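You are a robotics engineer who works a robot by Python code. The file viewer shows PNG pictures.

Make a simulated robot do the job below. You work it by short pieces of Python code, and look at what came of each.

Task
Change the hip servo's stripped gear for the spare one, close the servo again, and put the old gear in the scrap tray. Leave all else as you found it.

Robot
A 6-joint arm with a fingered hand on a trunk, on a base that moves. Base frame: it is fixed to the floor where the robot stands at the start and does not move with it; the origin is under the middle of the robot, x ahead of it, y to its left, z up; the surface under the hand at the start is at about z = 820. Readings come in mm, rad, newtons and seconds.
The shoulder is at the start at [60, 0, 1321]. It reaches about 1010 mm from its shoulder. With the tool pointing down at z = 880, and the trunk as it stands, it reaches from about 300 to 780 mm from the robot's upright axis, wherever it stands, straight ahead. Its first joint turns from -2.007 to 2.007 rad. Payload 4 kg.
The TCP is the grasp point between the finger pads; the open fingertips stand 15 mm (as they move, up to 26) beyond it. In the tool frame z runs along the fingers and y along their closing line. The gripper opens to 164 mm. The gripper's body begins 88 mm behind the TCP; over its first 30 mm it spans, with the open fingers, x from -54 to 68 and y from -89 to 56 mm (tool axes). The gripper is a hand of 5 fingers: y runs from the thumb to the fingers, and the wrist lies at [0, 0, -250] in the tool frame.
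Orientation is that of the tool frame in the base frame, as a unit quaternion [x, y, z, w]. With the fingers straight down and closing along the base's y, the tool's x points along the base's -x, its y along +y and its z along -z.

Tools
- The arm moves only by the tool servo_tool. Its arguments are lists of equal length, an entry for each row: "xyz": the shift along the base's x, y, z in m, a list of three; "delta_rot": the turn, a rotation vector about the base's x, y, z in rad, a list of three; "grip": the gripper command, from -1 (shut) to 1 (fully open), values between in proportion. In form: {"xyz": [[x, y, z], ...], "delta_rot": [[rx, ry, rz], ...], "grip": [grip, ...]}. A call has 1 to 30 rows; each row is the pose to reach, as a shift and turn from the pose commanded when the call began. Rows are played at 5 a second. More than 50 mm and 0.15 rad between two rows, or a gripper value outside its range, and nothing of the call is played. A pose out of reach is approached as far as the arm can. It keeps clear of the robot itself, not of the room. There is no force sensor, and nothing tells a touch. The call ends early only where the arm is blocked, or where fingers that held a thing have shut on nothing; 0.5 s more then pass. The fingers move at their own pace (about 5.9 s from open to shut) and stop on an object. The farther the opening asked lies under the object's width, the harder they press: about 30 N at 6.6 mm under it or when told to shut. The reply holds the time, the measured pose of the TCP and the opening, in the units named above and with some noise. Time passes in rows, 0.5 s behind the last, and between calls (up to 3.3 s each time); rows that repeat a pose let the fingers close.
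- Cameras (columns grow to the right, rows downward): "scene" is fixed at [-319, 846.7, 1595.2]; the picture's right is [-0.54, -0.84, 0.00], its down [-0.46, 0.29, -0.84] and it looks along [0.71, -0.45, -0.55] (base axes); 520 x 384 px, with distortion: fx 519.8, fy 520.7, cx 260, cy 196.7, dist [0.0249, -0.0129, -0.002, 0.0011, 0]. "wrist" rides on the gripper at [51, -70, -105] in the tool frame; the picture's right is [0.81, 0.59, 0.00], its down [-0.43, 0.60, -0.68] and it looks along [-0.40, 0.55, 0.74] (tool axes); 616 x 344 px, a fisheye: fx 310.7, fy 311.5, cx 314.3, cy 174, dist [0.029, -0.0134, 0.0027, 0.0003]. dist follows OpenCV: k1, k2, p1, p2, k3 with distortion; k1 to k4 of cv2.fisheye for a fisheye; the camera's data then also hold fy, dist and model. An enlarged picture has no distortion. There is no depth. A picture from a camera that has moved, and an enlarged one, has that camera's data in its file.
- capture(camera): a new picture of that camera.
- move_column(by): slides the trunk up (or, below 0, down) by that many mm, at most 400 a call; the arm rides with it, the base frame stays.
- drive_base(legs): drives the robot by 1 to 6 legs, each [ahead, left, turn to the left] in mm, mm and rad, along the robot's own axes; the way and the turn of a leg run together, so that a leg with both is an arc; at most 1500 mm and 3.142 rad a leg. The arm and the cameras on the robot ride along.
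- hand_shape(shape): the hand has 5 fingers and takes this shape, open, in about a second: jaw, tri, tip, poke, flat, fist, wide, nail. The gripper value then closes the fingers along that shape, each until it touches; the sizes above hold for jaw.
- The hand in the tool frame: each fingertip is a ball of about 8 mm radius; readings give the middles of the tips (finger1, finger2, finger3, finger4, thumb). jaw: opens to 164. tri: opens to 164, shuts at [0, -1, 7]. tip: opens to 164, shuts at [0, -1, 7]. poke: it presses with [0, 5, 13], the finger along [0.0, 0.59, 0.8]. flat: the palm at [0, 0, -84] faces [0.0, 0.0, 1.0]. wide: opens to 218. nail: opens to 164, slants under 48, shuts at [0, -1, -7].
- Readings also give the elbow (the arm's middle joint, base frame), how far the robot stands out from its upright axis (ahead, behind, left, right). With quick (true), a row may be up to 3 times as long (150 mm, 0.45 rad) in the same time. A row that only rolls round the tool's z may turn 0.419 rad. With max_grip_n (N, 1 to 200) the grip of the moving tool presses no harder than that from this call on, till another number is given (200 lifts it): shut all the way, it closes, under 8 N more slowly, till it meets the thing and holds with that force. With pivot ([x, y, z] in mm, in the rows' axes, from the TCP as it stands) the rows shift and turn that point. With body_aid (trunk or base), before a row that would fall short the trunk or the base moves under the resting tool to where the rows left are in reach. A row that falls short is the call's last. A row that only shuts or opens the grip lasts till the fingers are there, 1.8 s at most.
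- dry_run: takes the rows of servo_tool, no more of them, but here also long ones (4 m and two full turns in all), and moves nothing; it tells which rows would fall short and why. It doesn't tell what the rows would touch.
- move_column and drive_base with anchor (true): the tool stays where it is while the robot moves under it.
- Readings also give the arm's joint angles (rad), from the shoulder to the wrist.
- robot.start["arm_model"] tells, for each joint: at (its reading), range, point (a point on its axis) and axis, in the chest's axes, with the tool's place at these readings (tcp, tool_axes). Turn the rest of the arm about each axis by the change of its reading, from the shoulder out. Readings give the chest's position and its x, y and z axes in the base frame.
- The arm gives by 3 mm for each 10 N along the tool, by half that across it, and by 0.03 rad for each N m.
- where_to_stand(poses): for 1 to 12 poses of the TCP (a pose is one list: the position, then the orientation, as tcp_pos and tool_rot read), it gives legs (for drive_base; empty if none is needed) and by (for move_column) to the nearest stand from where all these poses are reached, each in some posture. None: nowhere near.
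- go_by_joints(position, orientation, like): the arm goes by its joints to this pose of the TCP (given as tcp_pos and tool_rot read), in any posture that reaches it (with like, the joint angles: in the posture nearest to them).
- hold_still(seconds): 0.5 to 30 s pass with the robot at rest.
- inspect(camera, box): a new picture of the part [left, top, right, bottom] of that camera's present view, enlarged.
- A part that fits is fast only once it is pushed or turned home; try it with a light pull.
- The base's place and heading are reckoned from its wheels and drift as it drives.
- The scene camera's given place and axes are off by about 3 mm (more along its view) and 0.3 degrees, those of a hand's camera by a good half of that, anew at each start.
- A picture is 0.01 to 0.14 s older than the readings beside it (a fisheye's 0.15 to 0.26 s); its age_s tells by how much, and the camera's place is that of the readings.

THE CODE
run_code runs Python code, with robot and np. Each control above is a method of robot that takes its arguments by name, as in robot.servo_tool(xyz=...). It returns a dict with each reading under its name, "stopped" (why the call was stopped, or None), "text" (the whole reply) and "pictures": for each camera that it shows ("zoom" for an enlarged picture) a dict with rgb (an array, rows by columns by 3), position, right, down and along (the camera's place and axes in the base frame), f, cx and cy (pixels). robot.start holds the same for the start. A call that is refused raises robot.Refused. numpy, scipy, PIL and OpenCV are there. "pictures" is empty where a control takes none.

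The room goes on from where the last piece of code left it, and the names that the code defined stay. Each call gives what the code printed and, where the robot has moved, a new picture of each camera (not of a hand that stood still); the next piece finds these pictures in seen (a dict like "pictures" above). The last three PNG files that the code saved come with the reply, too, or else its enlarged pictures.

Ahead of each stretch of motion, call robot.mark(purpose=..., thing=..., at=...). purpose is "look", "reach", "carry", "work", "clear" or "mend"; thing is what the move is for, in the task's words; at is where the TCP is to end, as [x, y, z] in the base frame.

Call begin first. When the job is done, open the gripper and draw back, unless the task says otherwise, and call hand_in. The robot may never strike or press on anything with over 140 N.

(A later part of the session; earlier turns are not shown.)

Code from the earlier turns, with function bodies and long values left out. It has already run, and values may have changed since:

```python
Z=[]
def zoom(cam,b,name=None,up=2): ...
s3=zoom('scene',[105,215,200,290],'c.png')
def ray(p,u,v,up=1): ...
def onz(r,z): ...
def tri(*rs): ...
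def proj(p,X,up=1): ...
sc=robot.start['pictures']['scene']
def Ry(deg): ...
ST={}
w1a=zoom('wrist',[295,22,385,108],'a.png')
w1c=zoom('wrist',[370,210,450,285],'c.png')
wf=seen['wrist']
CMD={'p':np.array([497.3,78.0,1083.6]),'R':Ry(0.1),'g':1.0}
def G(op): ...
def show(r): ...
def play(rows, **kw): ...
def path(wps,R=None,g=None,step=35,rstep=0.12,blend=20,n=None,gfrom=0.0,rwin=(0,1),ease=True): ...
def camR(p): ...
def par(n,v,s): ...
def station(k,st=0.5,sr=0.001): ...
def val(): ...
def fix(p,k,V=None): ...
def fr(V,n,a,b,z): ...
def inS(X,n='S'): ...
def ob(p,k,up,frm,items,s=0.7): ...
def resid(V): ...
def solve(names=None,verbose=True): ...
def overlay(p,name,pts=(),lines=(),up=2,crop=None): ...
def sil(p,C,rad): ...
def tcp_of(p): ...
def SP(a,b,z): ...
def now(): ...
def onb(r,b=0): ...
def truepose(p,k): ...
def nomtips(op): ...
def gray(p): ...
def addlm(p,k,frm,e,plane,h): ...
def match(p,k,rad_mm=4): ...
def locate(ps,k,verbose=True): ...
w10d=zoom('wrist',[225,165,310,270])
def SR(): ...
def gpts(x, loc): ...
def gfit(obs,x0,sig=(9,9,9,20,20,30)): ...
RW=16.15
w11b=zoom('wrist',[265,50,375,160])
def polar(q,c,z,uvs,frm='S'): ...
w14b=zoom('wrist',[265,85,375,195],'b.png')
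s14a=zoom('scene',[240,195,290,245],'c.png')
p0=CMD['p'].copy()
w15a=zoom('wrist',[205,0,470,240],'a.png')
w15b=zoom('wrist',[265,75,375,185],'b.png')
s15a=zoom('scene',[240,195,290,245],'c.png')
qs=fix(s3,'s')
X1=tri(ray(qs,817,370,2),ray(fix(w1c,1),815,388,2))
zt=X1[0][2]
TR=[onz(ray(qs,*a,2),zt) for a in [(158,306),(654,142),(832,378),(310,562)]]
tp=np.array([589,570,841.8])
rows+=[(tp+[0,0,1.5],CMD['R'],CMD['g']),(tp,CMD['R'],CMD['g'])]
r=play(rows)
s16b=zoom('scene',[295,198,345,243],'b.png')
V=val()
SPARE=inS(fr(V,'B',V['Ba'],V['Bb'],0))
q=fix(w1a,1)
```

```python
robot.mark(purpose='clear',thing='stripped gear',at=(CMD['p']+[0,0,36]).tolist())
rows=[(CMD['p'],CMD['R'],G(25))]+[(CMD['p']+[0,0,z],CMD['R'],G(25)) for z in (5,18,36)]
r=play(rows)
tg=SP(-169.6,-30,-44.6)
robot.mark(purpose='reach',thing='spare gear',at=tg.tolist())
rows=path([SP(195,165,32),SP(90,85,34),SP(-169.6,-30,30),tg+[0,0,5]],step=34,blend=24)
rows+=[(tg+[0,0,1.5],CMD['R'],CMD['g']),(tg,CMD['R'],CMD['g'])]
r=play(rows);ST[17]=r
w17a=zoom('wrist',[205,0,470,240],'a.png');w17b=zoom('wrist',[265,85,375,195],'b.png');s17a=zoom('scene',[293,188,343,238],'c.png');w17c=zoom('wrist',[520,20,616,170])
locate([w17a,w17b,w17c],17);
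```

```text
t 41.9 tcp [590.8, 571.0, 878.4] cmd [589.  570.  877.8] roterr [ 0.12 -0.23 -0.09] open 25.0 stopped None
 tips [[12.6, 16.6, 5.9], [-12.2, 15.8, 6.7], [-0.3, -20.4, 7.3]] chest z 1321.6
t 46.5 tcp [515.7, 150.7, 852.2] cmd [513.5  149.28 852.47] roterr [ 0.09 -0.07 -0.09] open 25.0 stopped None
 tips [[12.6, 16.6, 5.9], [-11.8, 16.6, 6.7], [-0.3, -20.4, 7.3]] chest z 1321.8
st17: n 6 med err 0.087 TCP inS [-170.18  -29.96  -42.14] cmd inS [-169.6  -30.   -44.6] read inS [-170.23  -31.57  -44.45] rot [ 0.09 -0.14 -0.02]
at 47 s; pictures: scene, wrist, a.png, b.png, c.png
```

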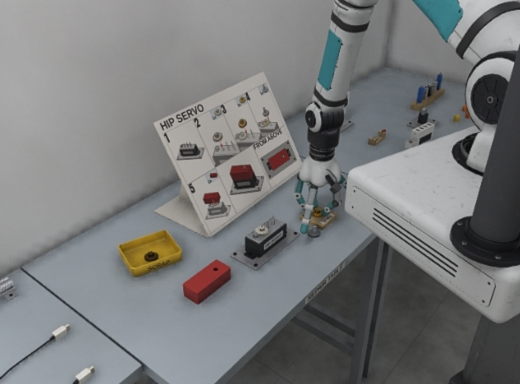

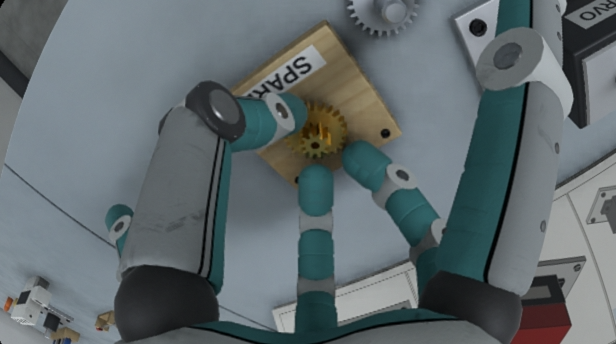

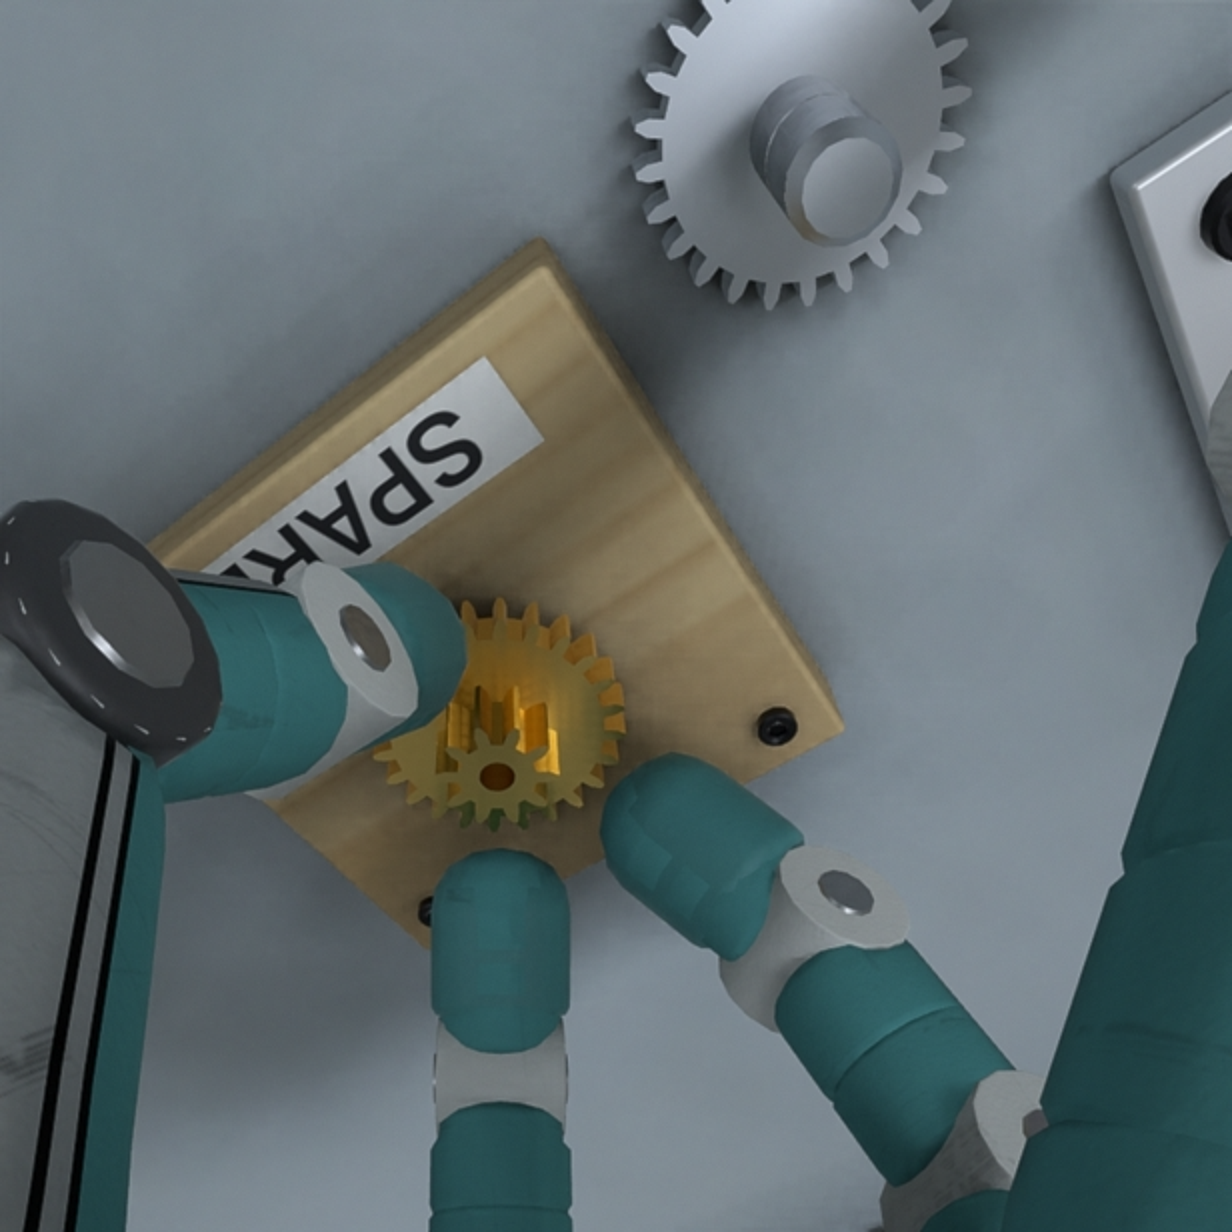

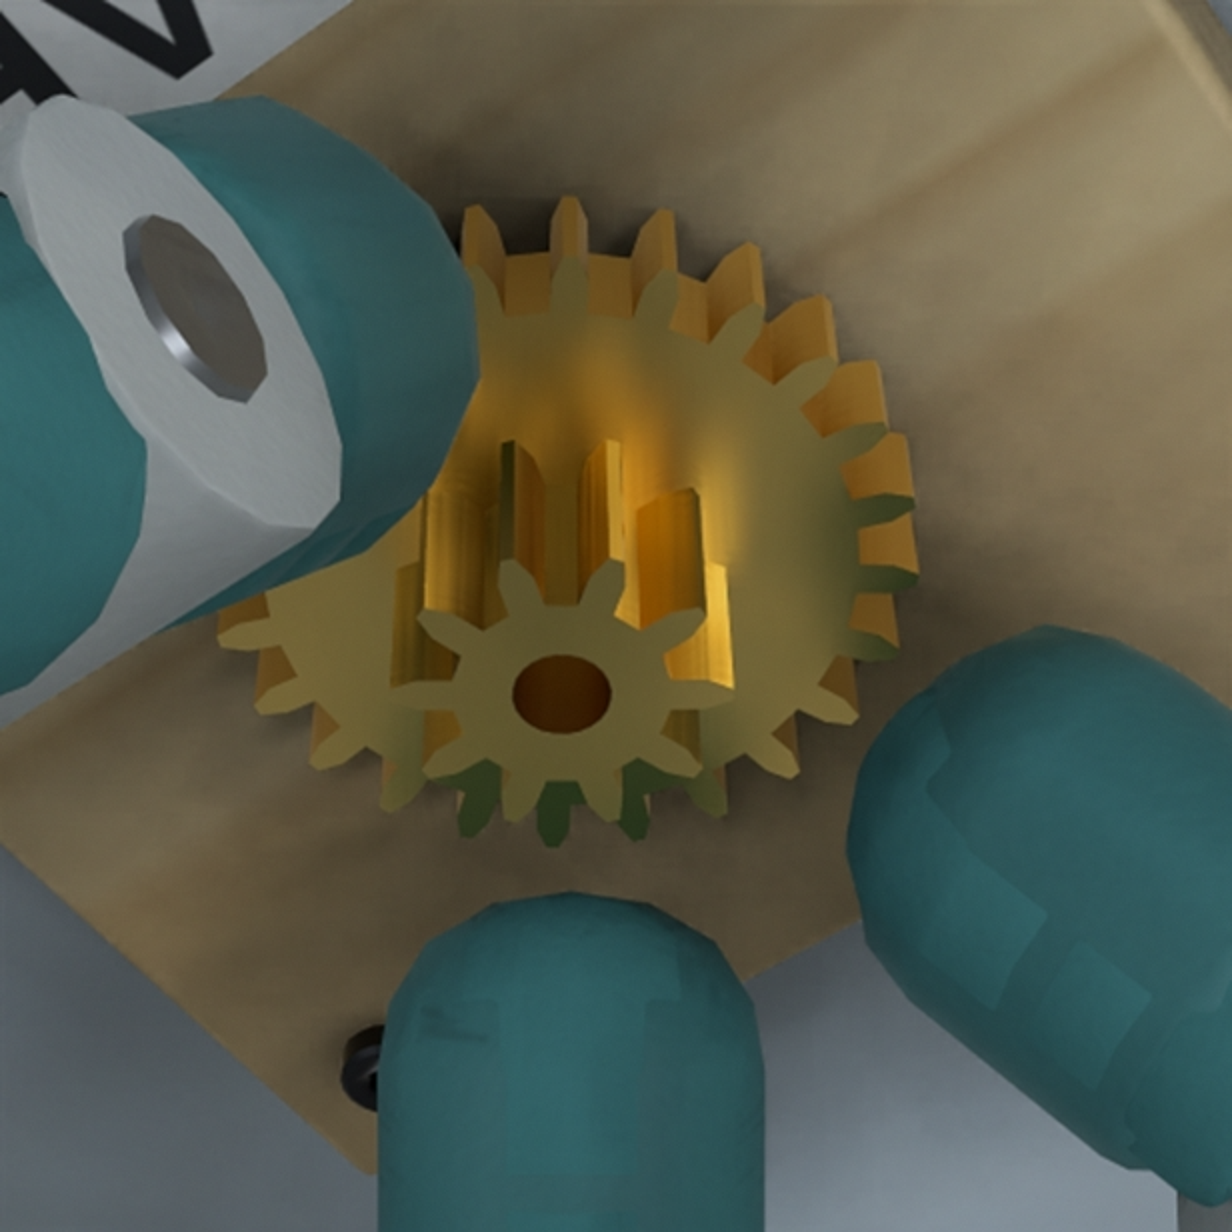

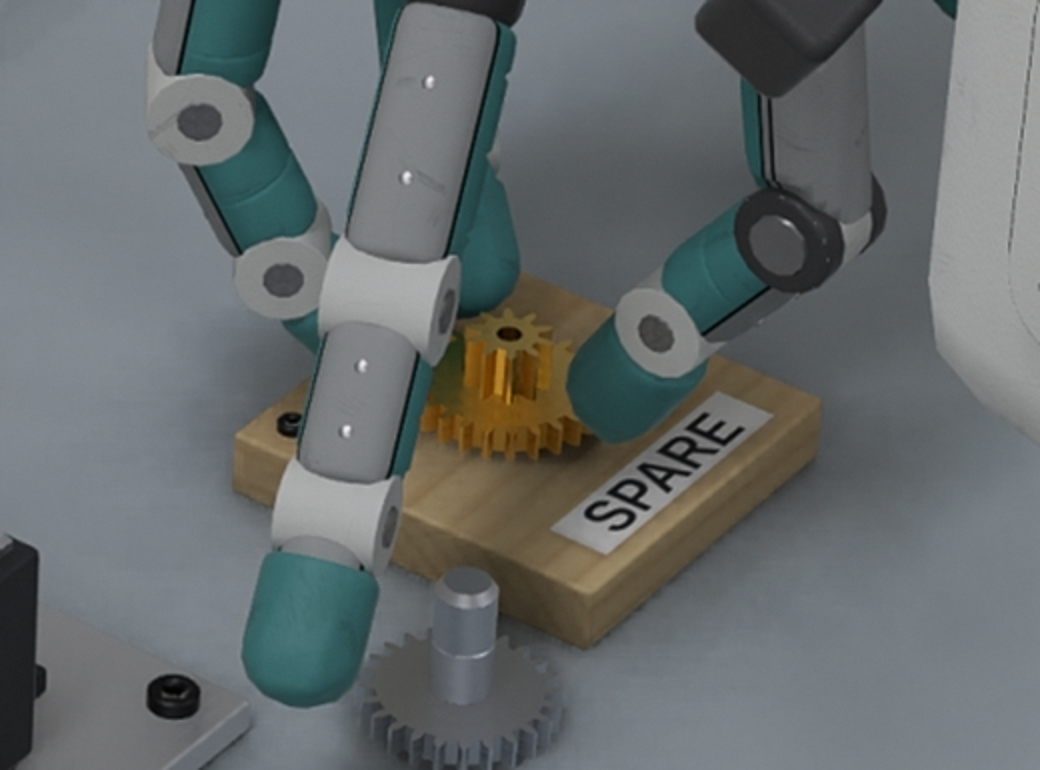

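```python
tg=CMD['p']+SR()@[0.0,0.0,-2.5]
r=play([(tg,CMD['R'],G(25)),(tg,CMD['R'],-1),(tg,CMD['R'],-1)],max_grip_n=8);ST[18]=r
w18a=zoom('wrist',[205,0,470,240]);w18b=zoom('wrist',[265,85,375,195],'b.png');s18a=zoom('scene',[293,188,343,238],'c.png');w18c=zoom('wrist',[520,20,616,170])
locate([w18a,w18b,w18c],18);
```

```text
t 48.2 tcp [516.1, 150.3, 852.7] cmd [513.5  149.28 849.97] roterr [ 0.03 -0.16 -0.09] open 14.0 stopped None
 tips [[11.1, 13.9, 7.4], [-10.4, 13.8, 7.1], [0.0, -14.9, 6.9]] chest z 1321.8
st18: n 8 med err 0.073 TCP inS [-170.32  -29.46  -45.55] cmd inS [-169.6  -30.   -47.1] read inS [-170.18  -29.76  -45.09] rot [ 0.03 -0.29 -0.08]
at 48 s; pictures: scene, wrist, b.png, c.png
```

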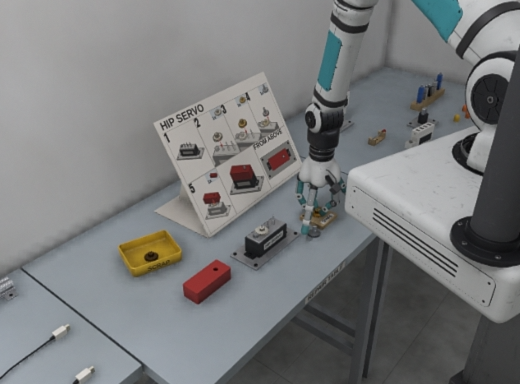

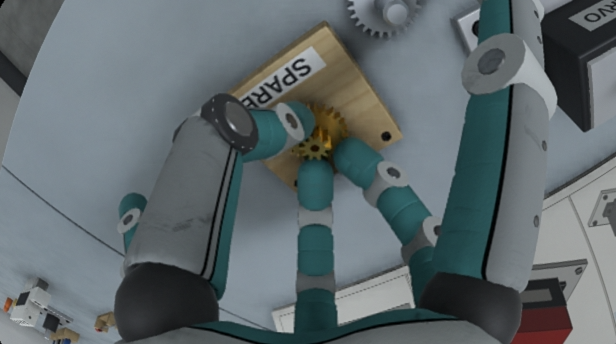

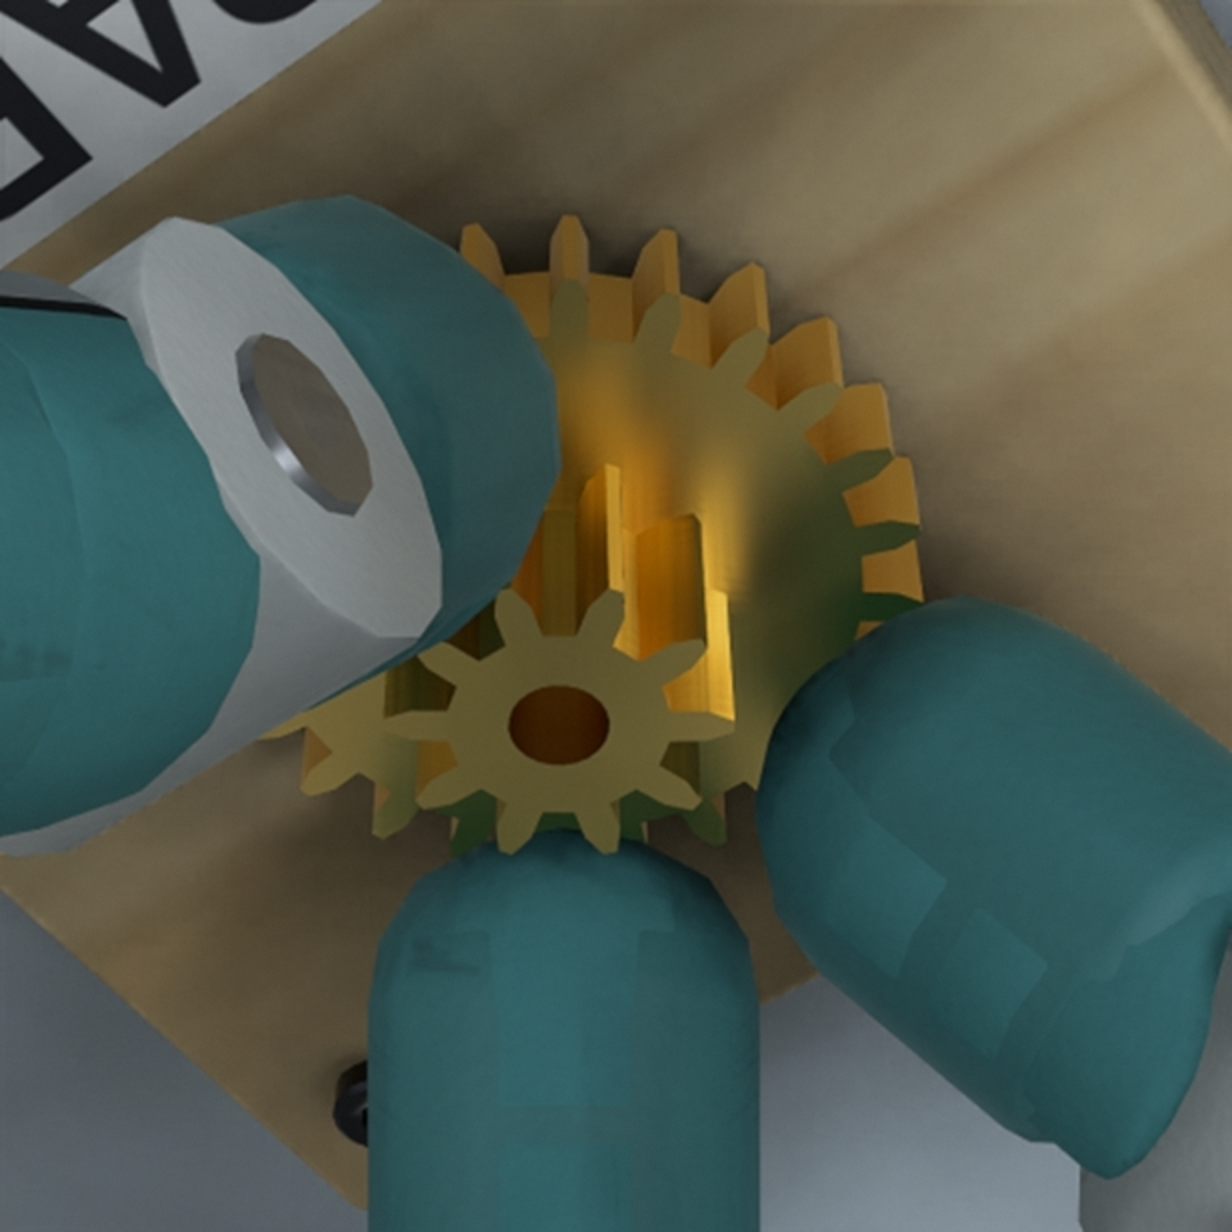

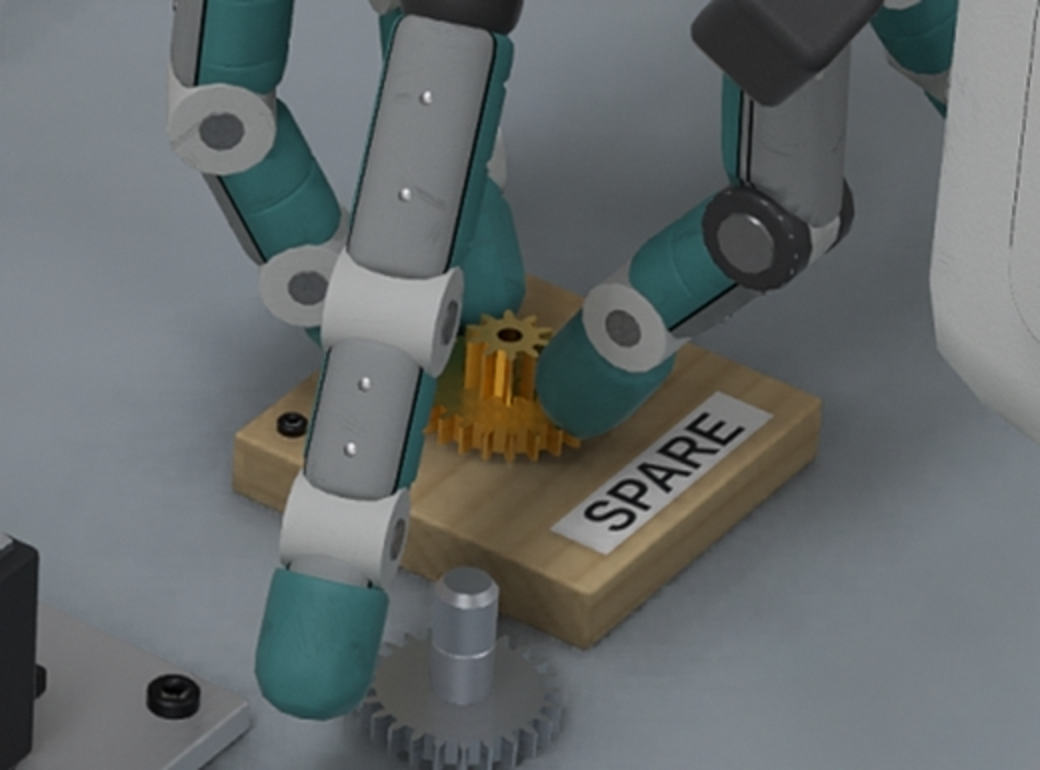

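```python
p0=CMD['p'].copy()
r=play([(p0+[0,0,z],CMD['R'],CMD['g']) for z in (1,1.7,2.2)]);ST[19]=r
w19a=zoom('wrist',[205,0,470,240]);w19b=zoom('wrist',[265,85,375,195],'b.png');s19a=zoom('scene',[293,188,343,238],'c.png');w19c=zoom('wrist',[520,20,616,170])
locate([w19a,w19b,w19c],19);
```

```text
t 48.9 tcp [515.8, 150.8, 853.2] cmd [513.5  149.28 852.17] roterr [ 0.09 -0.07 -0.09] open 13.9 stopped None
 tips [[11.1, 13.9, 7.4], [-10.4, 13.8, 7.1], [0.0, -14.9, 6.9]] chest z 1321.7
st19: n 8 med err 0.048 TCP inS [-169.67  -30.13  -45.14] cmd inS [-169.6  -30.   -44.9] read inS [-169.64  -29.37  -43.39] rot [ 0.1  -0.16 -0.03]
at 49 s; pictures: scene, wrist, b.png, c.png
```

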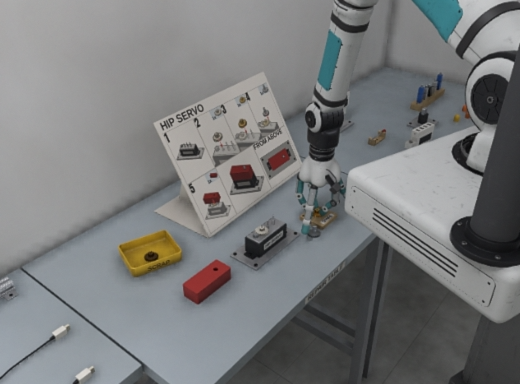

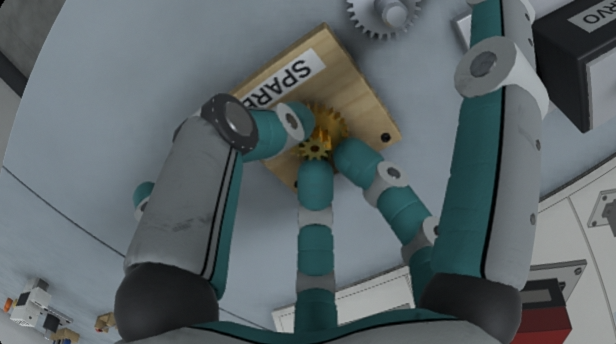

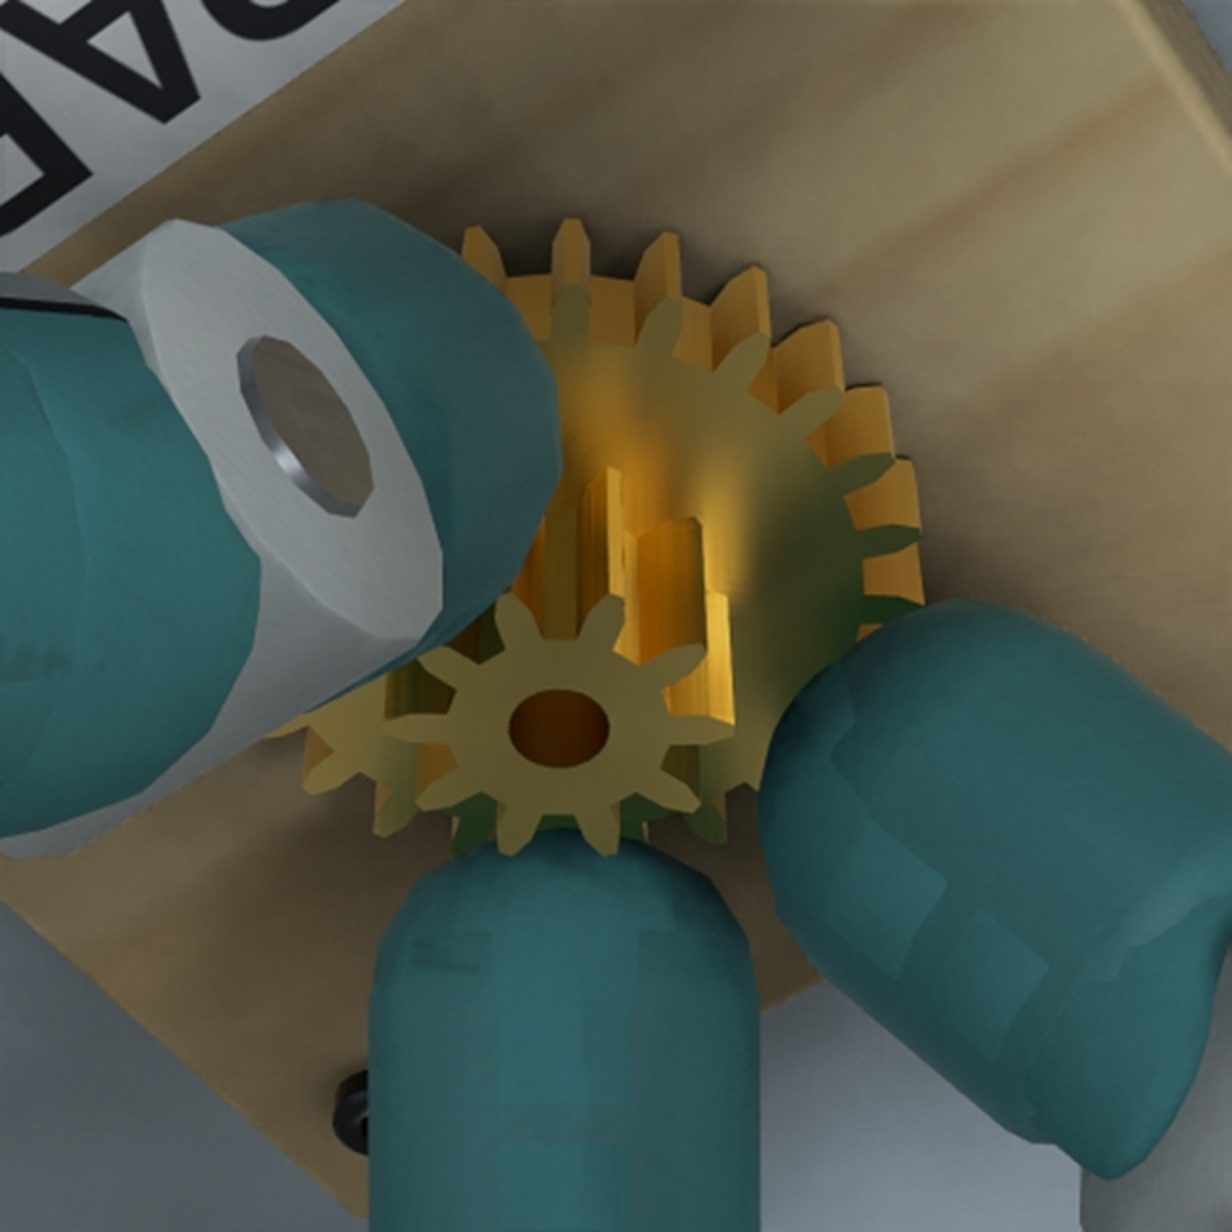

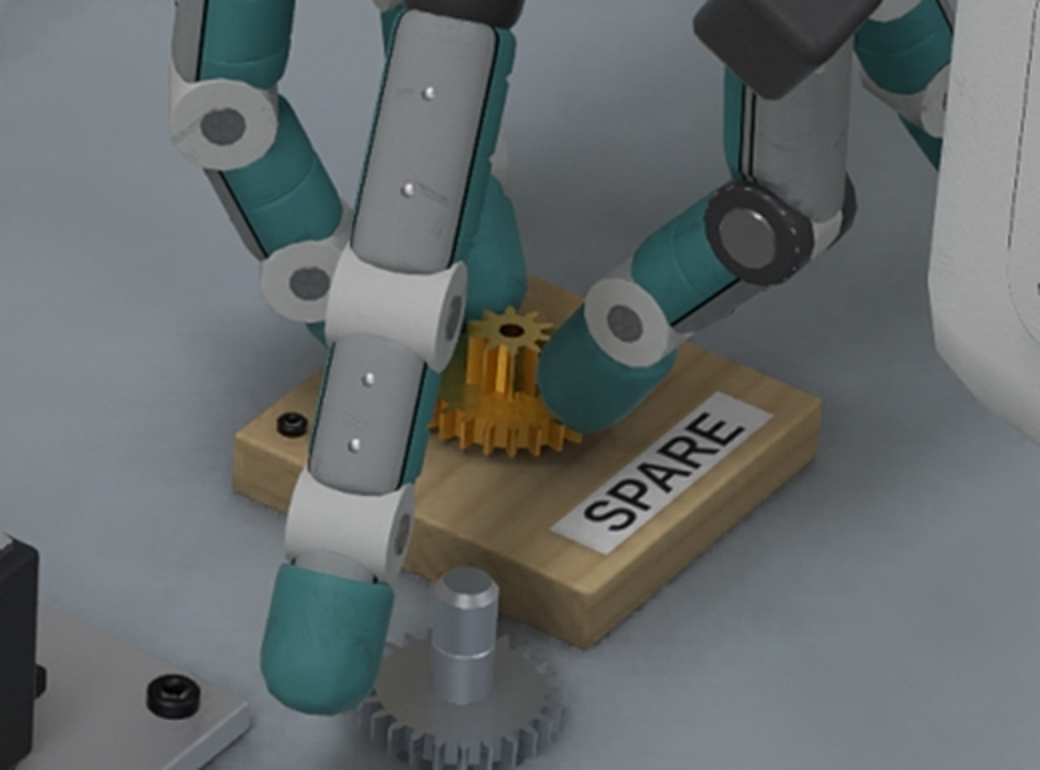

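```python
p0=CMD['p'].copy()
hov=SP(-5.0,0.1,20.5)
robot.mark(purpose='carry',thing='spare gear',at=hov.tolist())
r=play([(p0+[0,0,z],CMD['R'],CMD['g']) for z in (2,6,12)]);ST[20]=r
w20a=zoom('wrist',[205,0,470,240]);w20b=zoom('wrist',[265,85,375,195],'b.png');s20a=zoom('scene',[293,188,343,238],'c.png');w20c=zoom('wrist',[520,20,616,170])
locate([w20a,w20b,w20c],20);
```

```text
t 49.9 tcp [516.0, 150.7, 865.3] cmd [513.5  149.28 864.17] roterr [ 0.12 -0.23 -0.09] open 13.9 stopped None
 tips [[11.1, 13.9, 7.4], [-10.6, 14.0, 8.5], [0.0, -14.9, 6.9]] chest z 1321.8
st20: n 8 med err 0.064 TCP inS [-169.66  -30.31  -32.71] cmd inS [-169.6  -30.   -32.9] read inS [-169.85  -28.54  -33.76] rot [ 0.11 -0.27 -0.05]
at 50 s; pictures: scene, wrist, b.png, c.png
```

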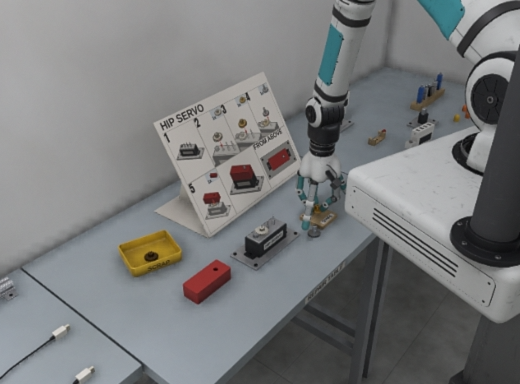

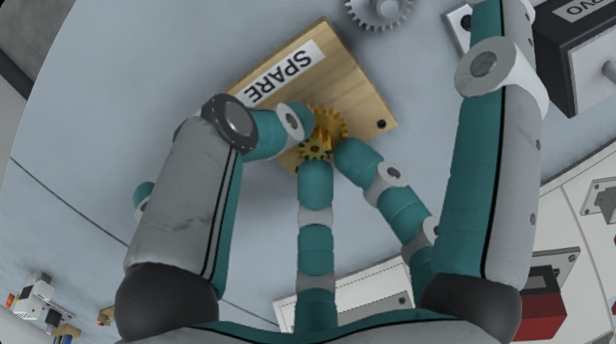

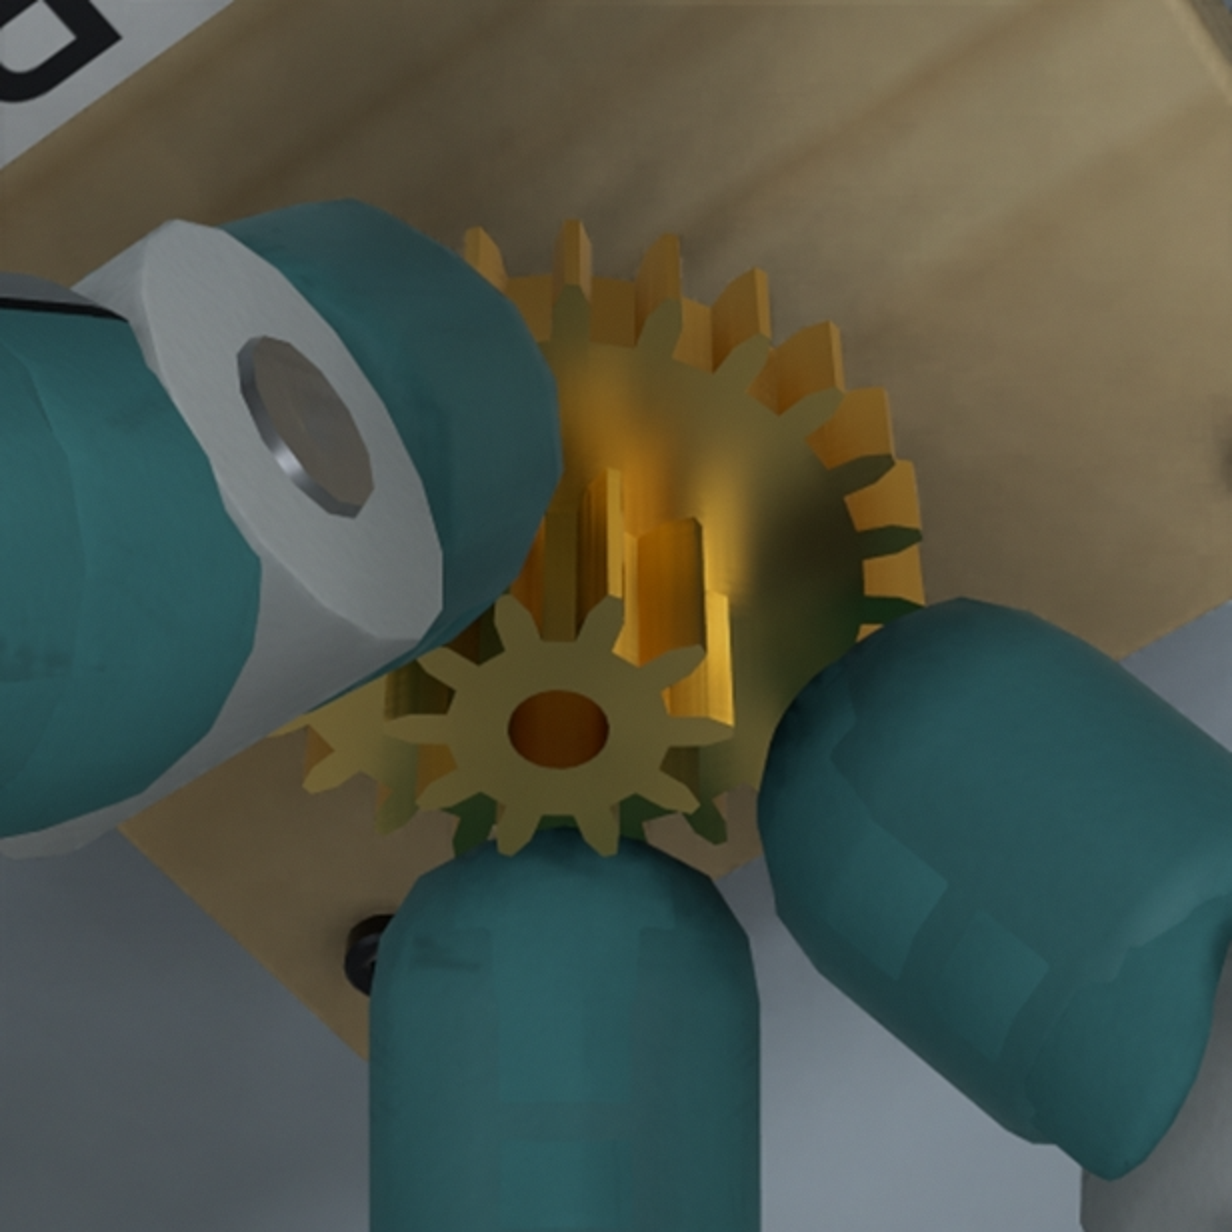

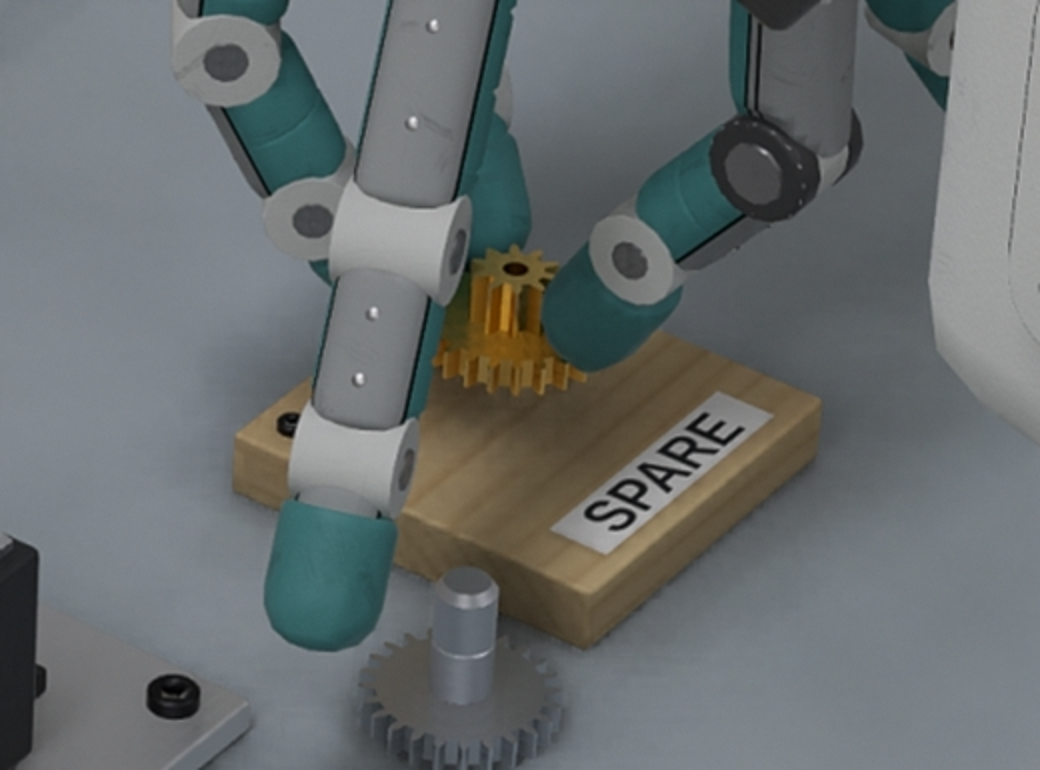

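```python
hov=SP(-5.0,0.1,18.8)
rows=path([SP(-160,-28,20),SP(-80,-12,40),SP(-5,0.1,40),hov+[0,0,2]],step=20,blend=14)
rows+=[(hov,CMD['R'],CMD['g'])]
r=play(rows);ST[21]=r
w21a=zoom('wrist',[205,0,470,240]);w21b=zoom('wrist',[265,85,375,195],'b.png');s21a=zoom('scene',[250,200,285,232],'c.png');w21c=zoom('wrist',[95,70,190,190]);w21d=zoom('wrist',[310,5,440,130])
locate([w21a,w21b,w21c,w21d],21);
```

```text
t 53.5 tcp [490.5, 316.5, 916.5] cmd [489.31 314.85 915.87] roterr [ 0.09 -0.07 -0.09] open 13.9 stopped None
 tips [[11.1, 13.9, 7.4], [-10.6, 14.0, 8.5], [0.0, -14.9, 6.9]] chest z 1320.4
st21: n 23 med err 0.06 TCP inS [-4.61 -0.51 20.6 ] cmd inS [-5.   0.1 18.8] read inS [-5.07 -0.3  19.36] rot [ 0.09 -0.12 -0.07]
at 54 s; pictures: scene, wrist, b.png, c.png
```

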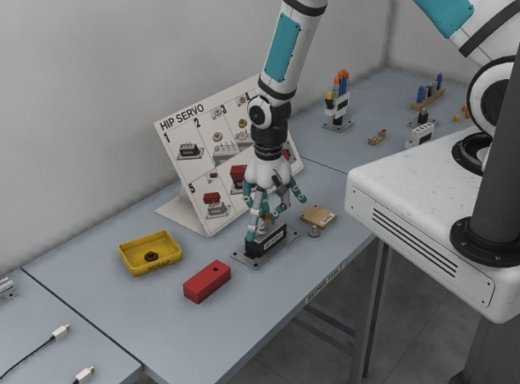

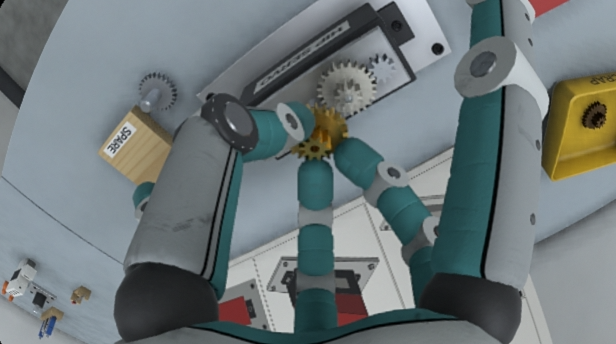

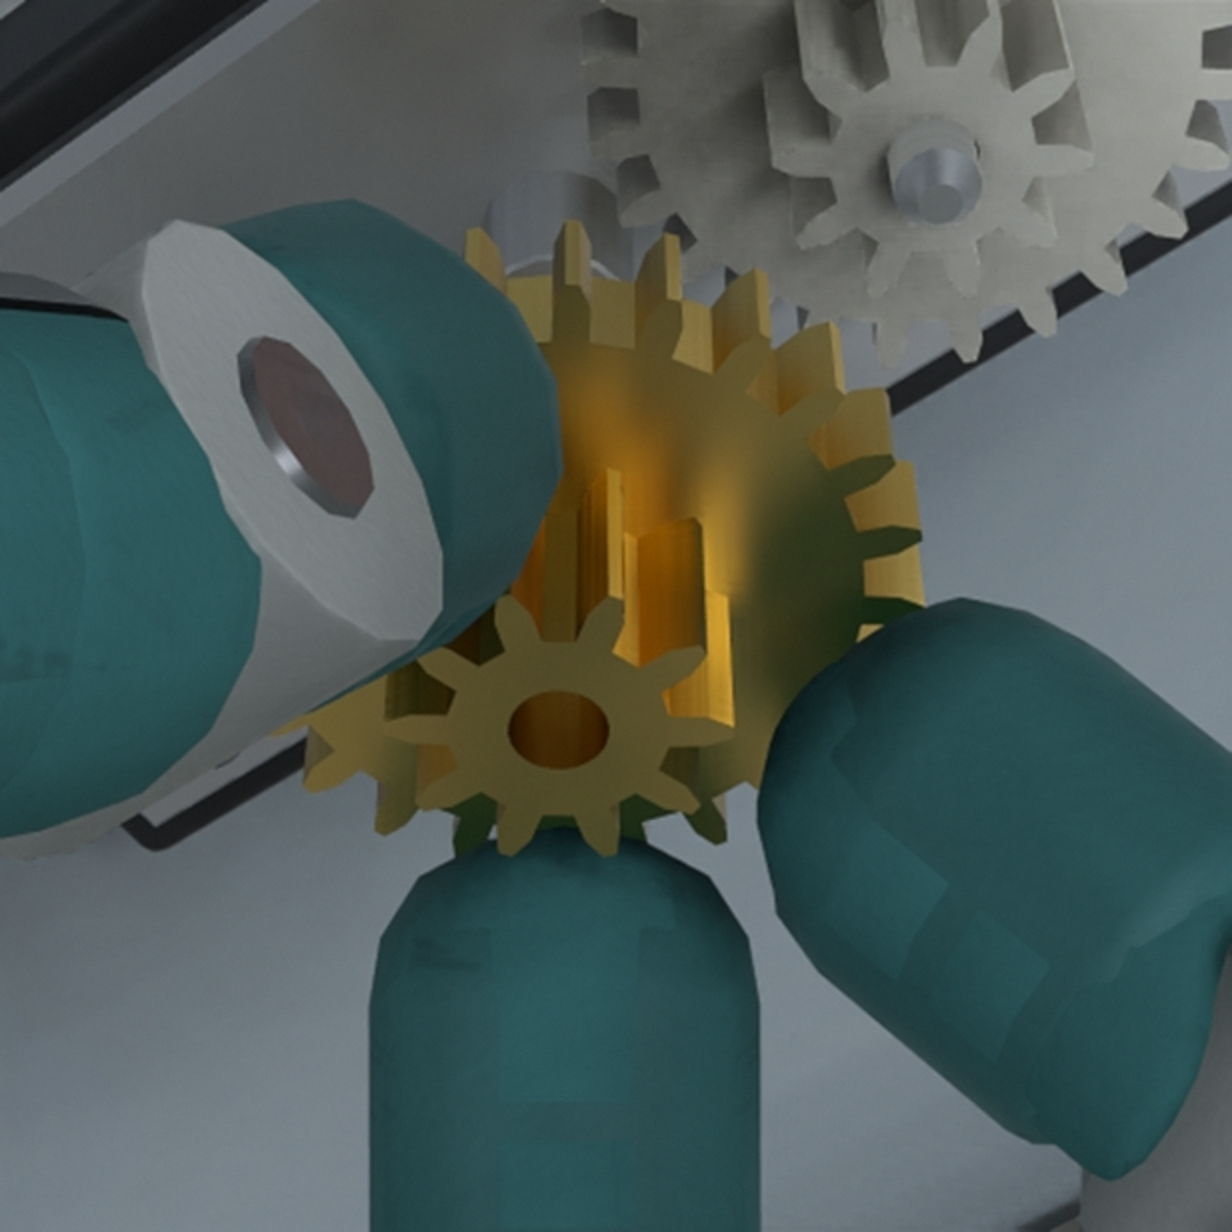

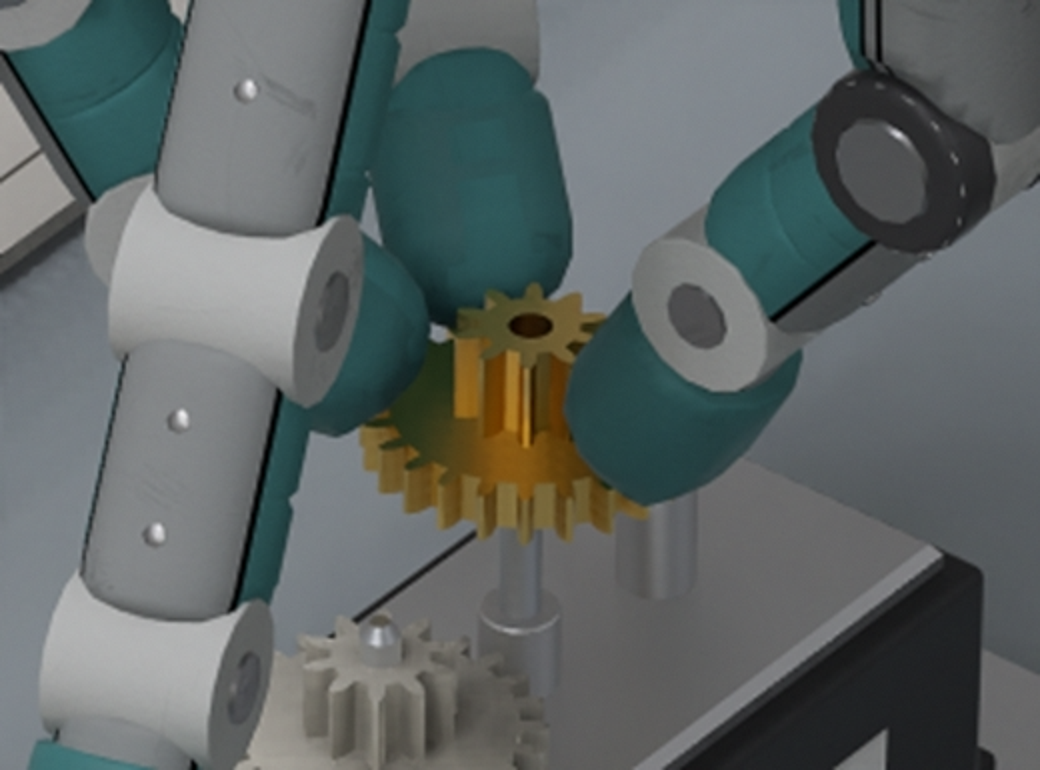

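```python
RP=7.33;HP=14.4
PIN=[(RP,a,HP) for a in (-72,-36,0,36,72,108,144,180,216,252)]
WT=lambda ii:[(RW,-52.5+15*i,5) for i in ii];WB=lambda ii:[(RW,-52.5+15*i,0) for i in ii]
x17=gfit([(fix(w17b,17),PIN+[(0,0,HP)]+WT([0,1,2,3,4,5,6,7,8,9,10,11,12,13,14,15,16,17])+WB([-1,0,1,2,3]),
 [(507,559),(616,559),(702,612),(734,694),(700,772),(612,821),(511,821),(425,773),(391,693),(421,613),(562,694),(570,255),(668,271),(757,305),(833,360),(885,426),(914,501),(918,577),(898,652),(856,720),(795,777),(722,815),(641,840),(553,846),(467,836),(385,810),(314,767),(256,710),(219,640),(472,206),(571,197),(666,210),(752,244),(824,297)],2),(fix(s17a,'s'),[(0,0,HP)],[(509,333)],1)],[-170,-30,-66,0,0,0])
G21=(PIN+[(0,0,HP)]+WT([0,1,2,3,4,5,10,14,15])+WB([-1,0,1,2,3]),[(505,595),(616,598),(703,650),(734,731),(698,809),(610,856),(506,855),(419,806),(385,728),(418,651),(559,730),(572,284),(673,301),(765,337),(841,393),(894,459),(922,535),(721,842),(383,834),(308,790),(474,227),(575,221),(672,235),(759,269),(831,323)])
x21=gfit([(fix(w21b,21),*G21,2),(fix(s21a,'s'),[(0,0,HP)],[(531,324)],1)],[-5,0,0,0,0,0])
polar(fix(w21b,21),[16.44,0],-14.0,[(1071,72),(1094,158),(1053,243),(967,294),(876,293),(798,243),(772,160),(808,76)])
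q=fix(s21a,'s');overlay(q,'a.png',pts=list(gpts(x21,WT(range(24))+WB(range(-4,8))+PIN))+[SP(16.44,0,-10)],lines=[np.array([SP(-5.08,0,-29),SP(-5.08,0,15)])])
def inhand(x,p,k):
    T,Rt=truepose(p,k);A=gpts(x,[(0,0,0),(0,0,1),(1,0,0)]);return Rt.T@(A[0]-T),Rt.T@(A[1]-A[0]),Rt.T@(A[2]-A[0])
H21=inhand(x21,w21b,21);print(H21)
```

```text
gear [-170.39  -29.5   -66.68    0.45   -0.83   -0.08] sd [0.06 0.09 0.14 0.14 0.14 0.08] rms 0.74
gear [-4.46 -0.49 -1.2  -0.88 -0.13  0.43] sd [0.06 0.09 0.13 0.18 0.19 0.12] rms 1.16
-14.0 [(7.37, -0.4), (7.43, 35.5), (7.39, 72.0), (7.38, 109.1), (7.33, 143.4), (7.4, -179.5), (7.43, -143.8), (7.31, -108.7)] mean [-1.04  1.41]
(array([ 0.13, -0.03, 21.8 ]), array([-0.01,  0.  , -1.  ]), array([ 1.  ,  0.01, -0.01]))
at 54 s; pictures: a.png
```

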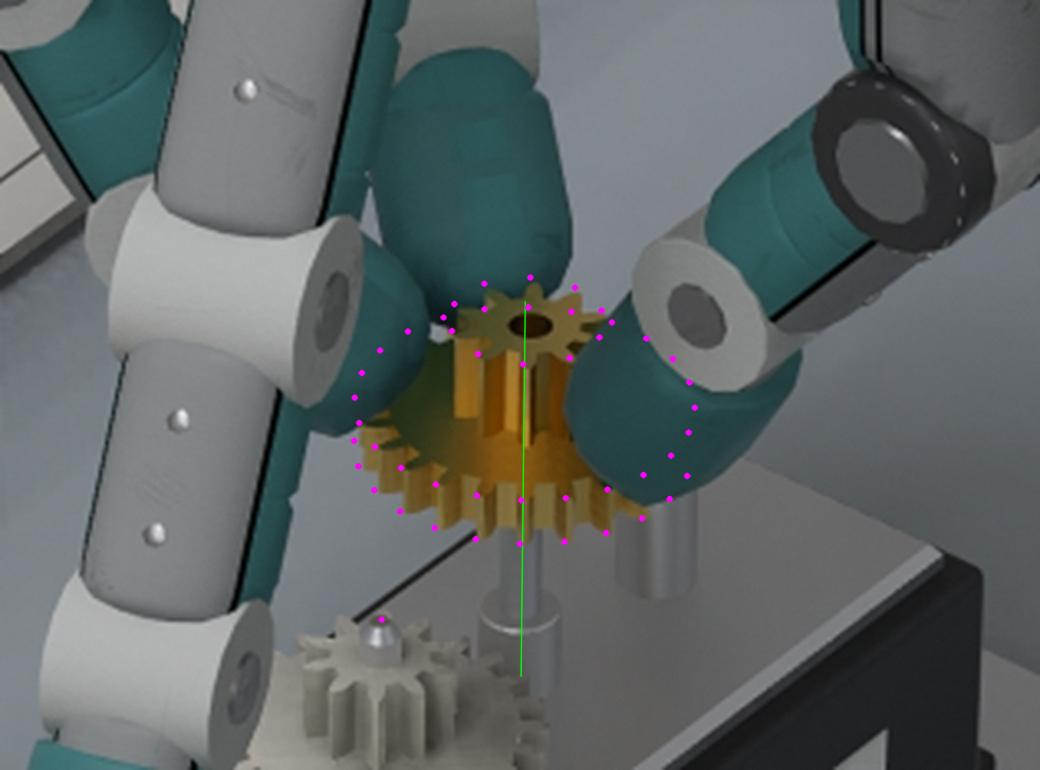

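```python
def shoot(k,sbox=[250,200,285,232],names=('b.png','c.png')):
    a=zoom('wrist',[205,0,470,240]);b=zoom('wrist',[265,85,375,195],names[0]);c=zoom('wrist',[95,70,190,190]);d=zoom('wrist',[310,5,440,130]);e=zoom('wrist',[190,40,310,140]);s=zoom('scene',sbox,names[1])
    locate([a,b,c,d,e],k);SH[k]=dict(a=a,b=b,c=c,d=d,e=e,s=s);return SH[k]
SH={}
h=shoot(22,names=(None,None))
def darkblob(p,uv,rad):
    I=gray(p);u,v=uv;Y,X=np.mgrid[:I.shape[0],:I.shape[1]];m=((X-u)**2/rad[0]**2+(Y-v)**2/rad[1]**2)<1
    hi=np.percentile(I[m],85);lo=np.percentile(I[m],15);w=np.clip((hi-0.15*(hi-lo)-I)/(0.55*(hi-lo)),0,1)*m
    return (np.array([(w*X).sum(),(w*Y).sum()])/w.sum()+0.5)*2-0.5
print(darkblob(s21a,(265,162),(16,10)),darkblob(h['s'],(265,162),(16,10)),darkblob(w21b,(279,365),(38,31)),darkblob(h['b'],(279,365),(38,31)))
for k,w,s in((21,w21b,s21a),(22,h['b'],h['s'])):
    X,e=tri(ray(fix(w,k),*darkblob(w,(279,365),(38,31)),2),ray(fix(s,'s'),*darkblob(s,(265,162),(16,10)),2));print(inS(X),e)
X,e=tri(ray(fix(w15b,15),568,839,2),ray(fix(s15a,'s'),*darkblob(s15a,(280,112),(10,6.5)),2));print('old gear 15',inS(X),e)
X,e=tri(ray(fix(w14b,14),567,728,2),ray(fix(s14a,'s'),*darkblob(s14a,(279,181),(10,6.5)),2));print('old gear 14',inS(X),e)
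print(proj(fix(h['b'],22),SP(16.44,0,-10),2),proj(fix(w21b,21),SP(16.44,0,-10),2))
```

```text
st22: n 29 med err 0.058 TCP inS [-4.59 -0.39 20.45] cmd inS [-5.   0.1 18.8] read inS [-5.07 -0.3  19.36] rot [ 0.05 -0.07 -0.09]
[528.91 325.22] [528.89 325.21] [558.09 730.08] [558.12 730.1 ]
[-5.06 -0.32 12.46] [0.21, 0.21]
[-4.92 -0.4  12.58] [0.23, 0.23]
old gear 15 [-4.94  0.17 22.96] [0.18, 0.18]
old gear 14 [-3.98 -0.59 -1.17] [0.31, 0.31]
[[939.49 203.72]] [[940.43 203.38]]
at 54 s; pictures: 157_zoom.png, 158_zoom.png, 159_zoom.png
```

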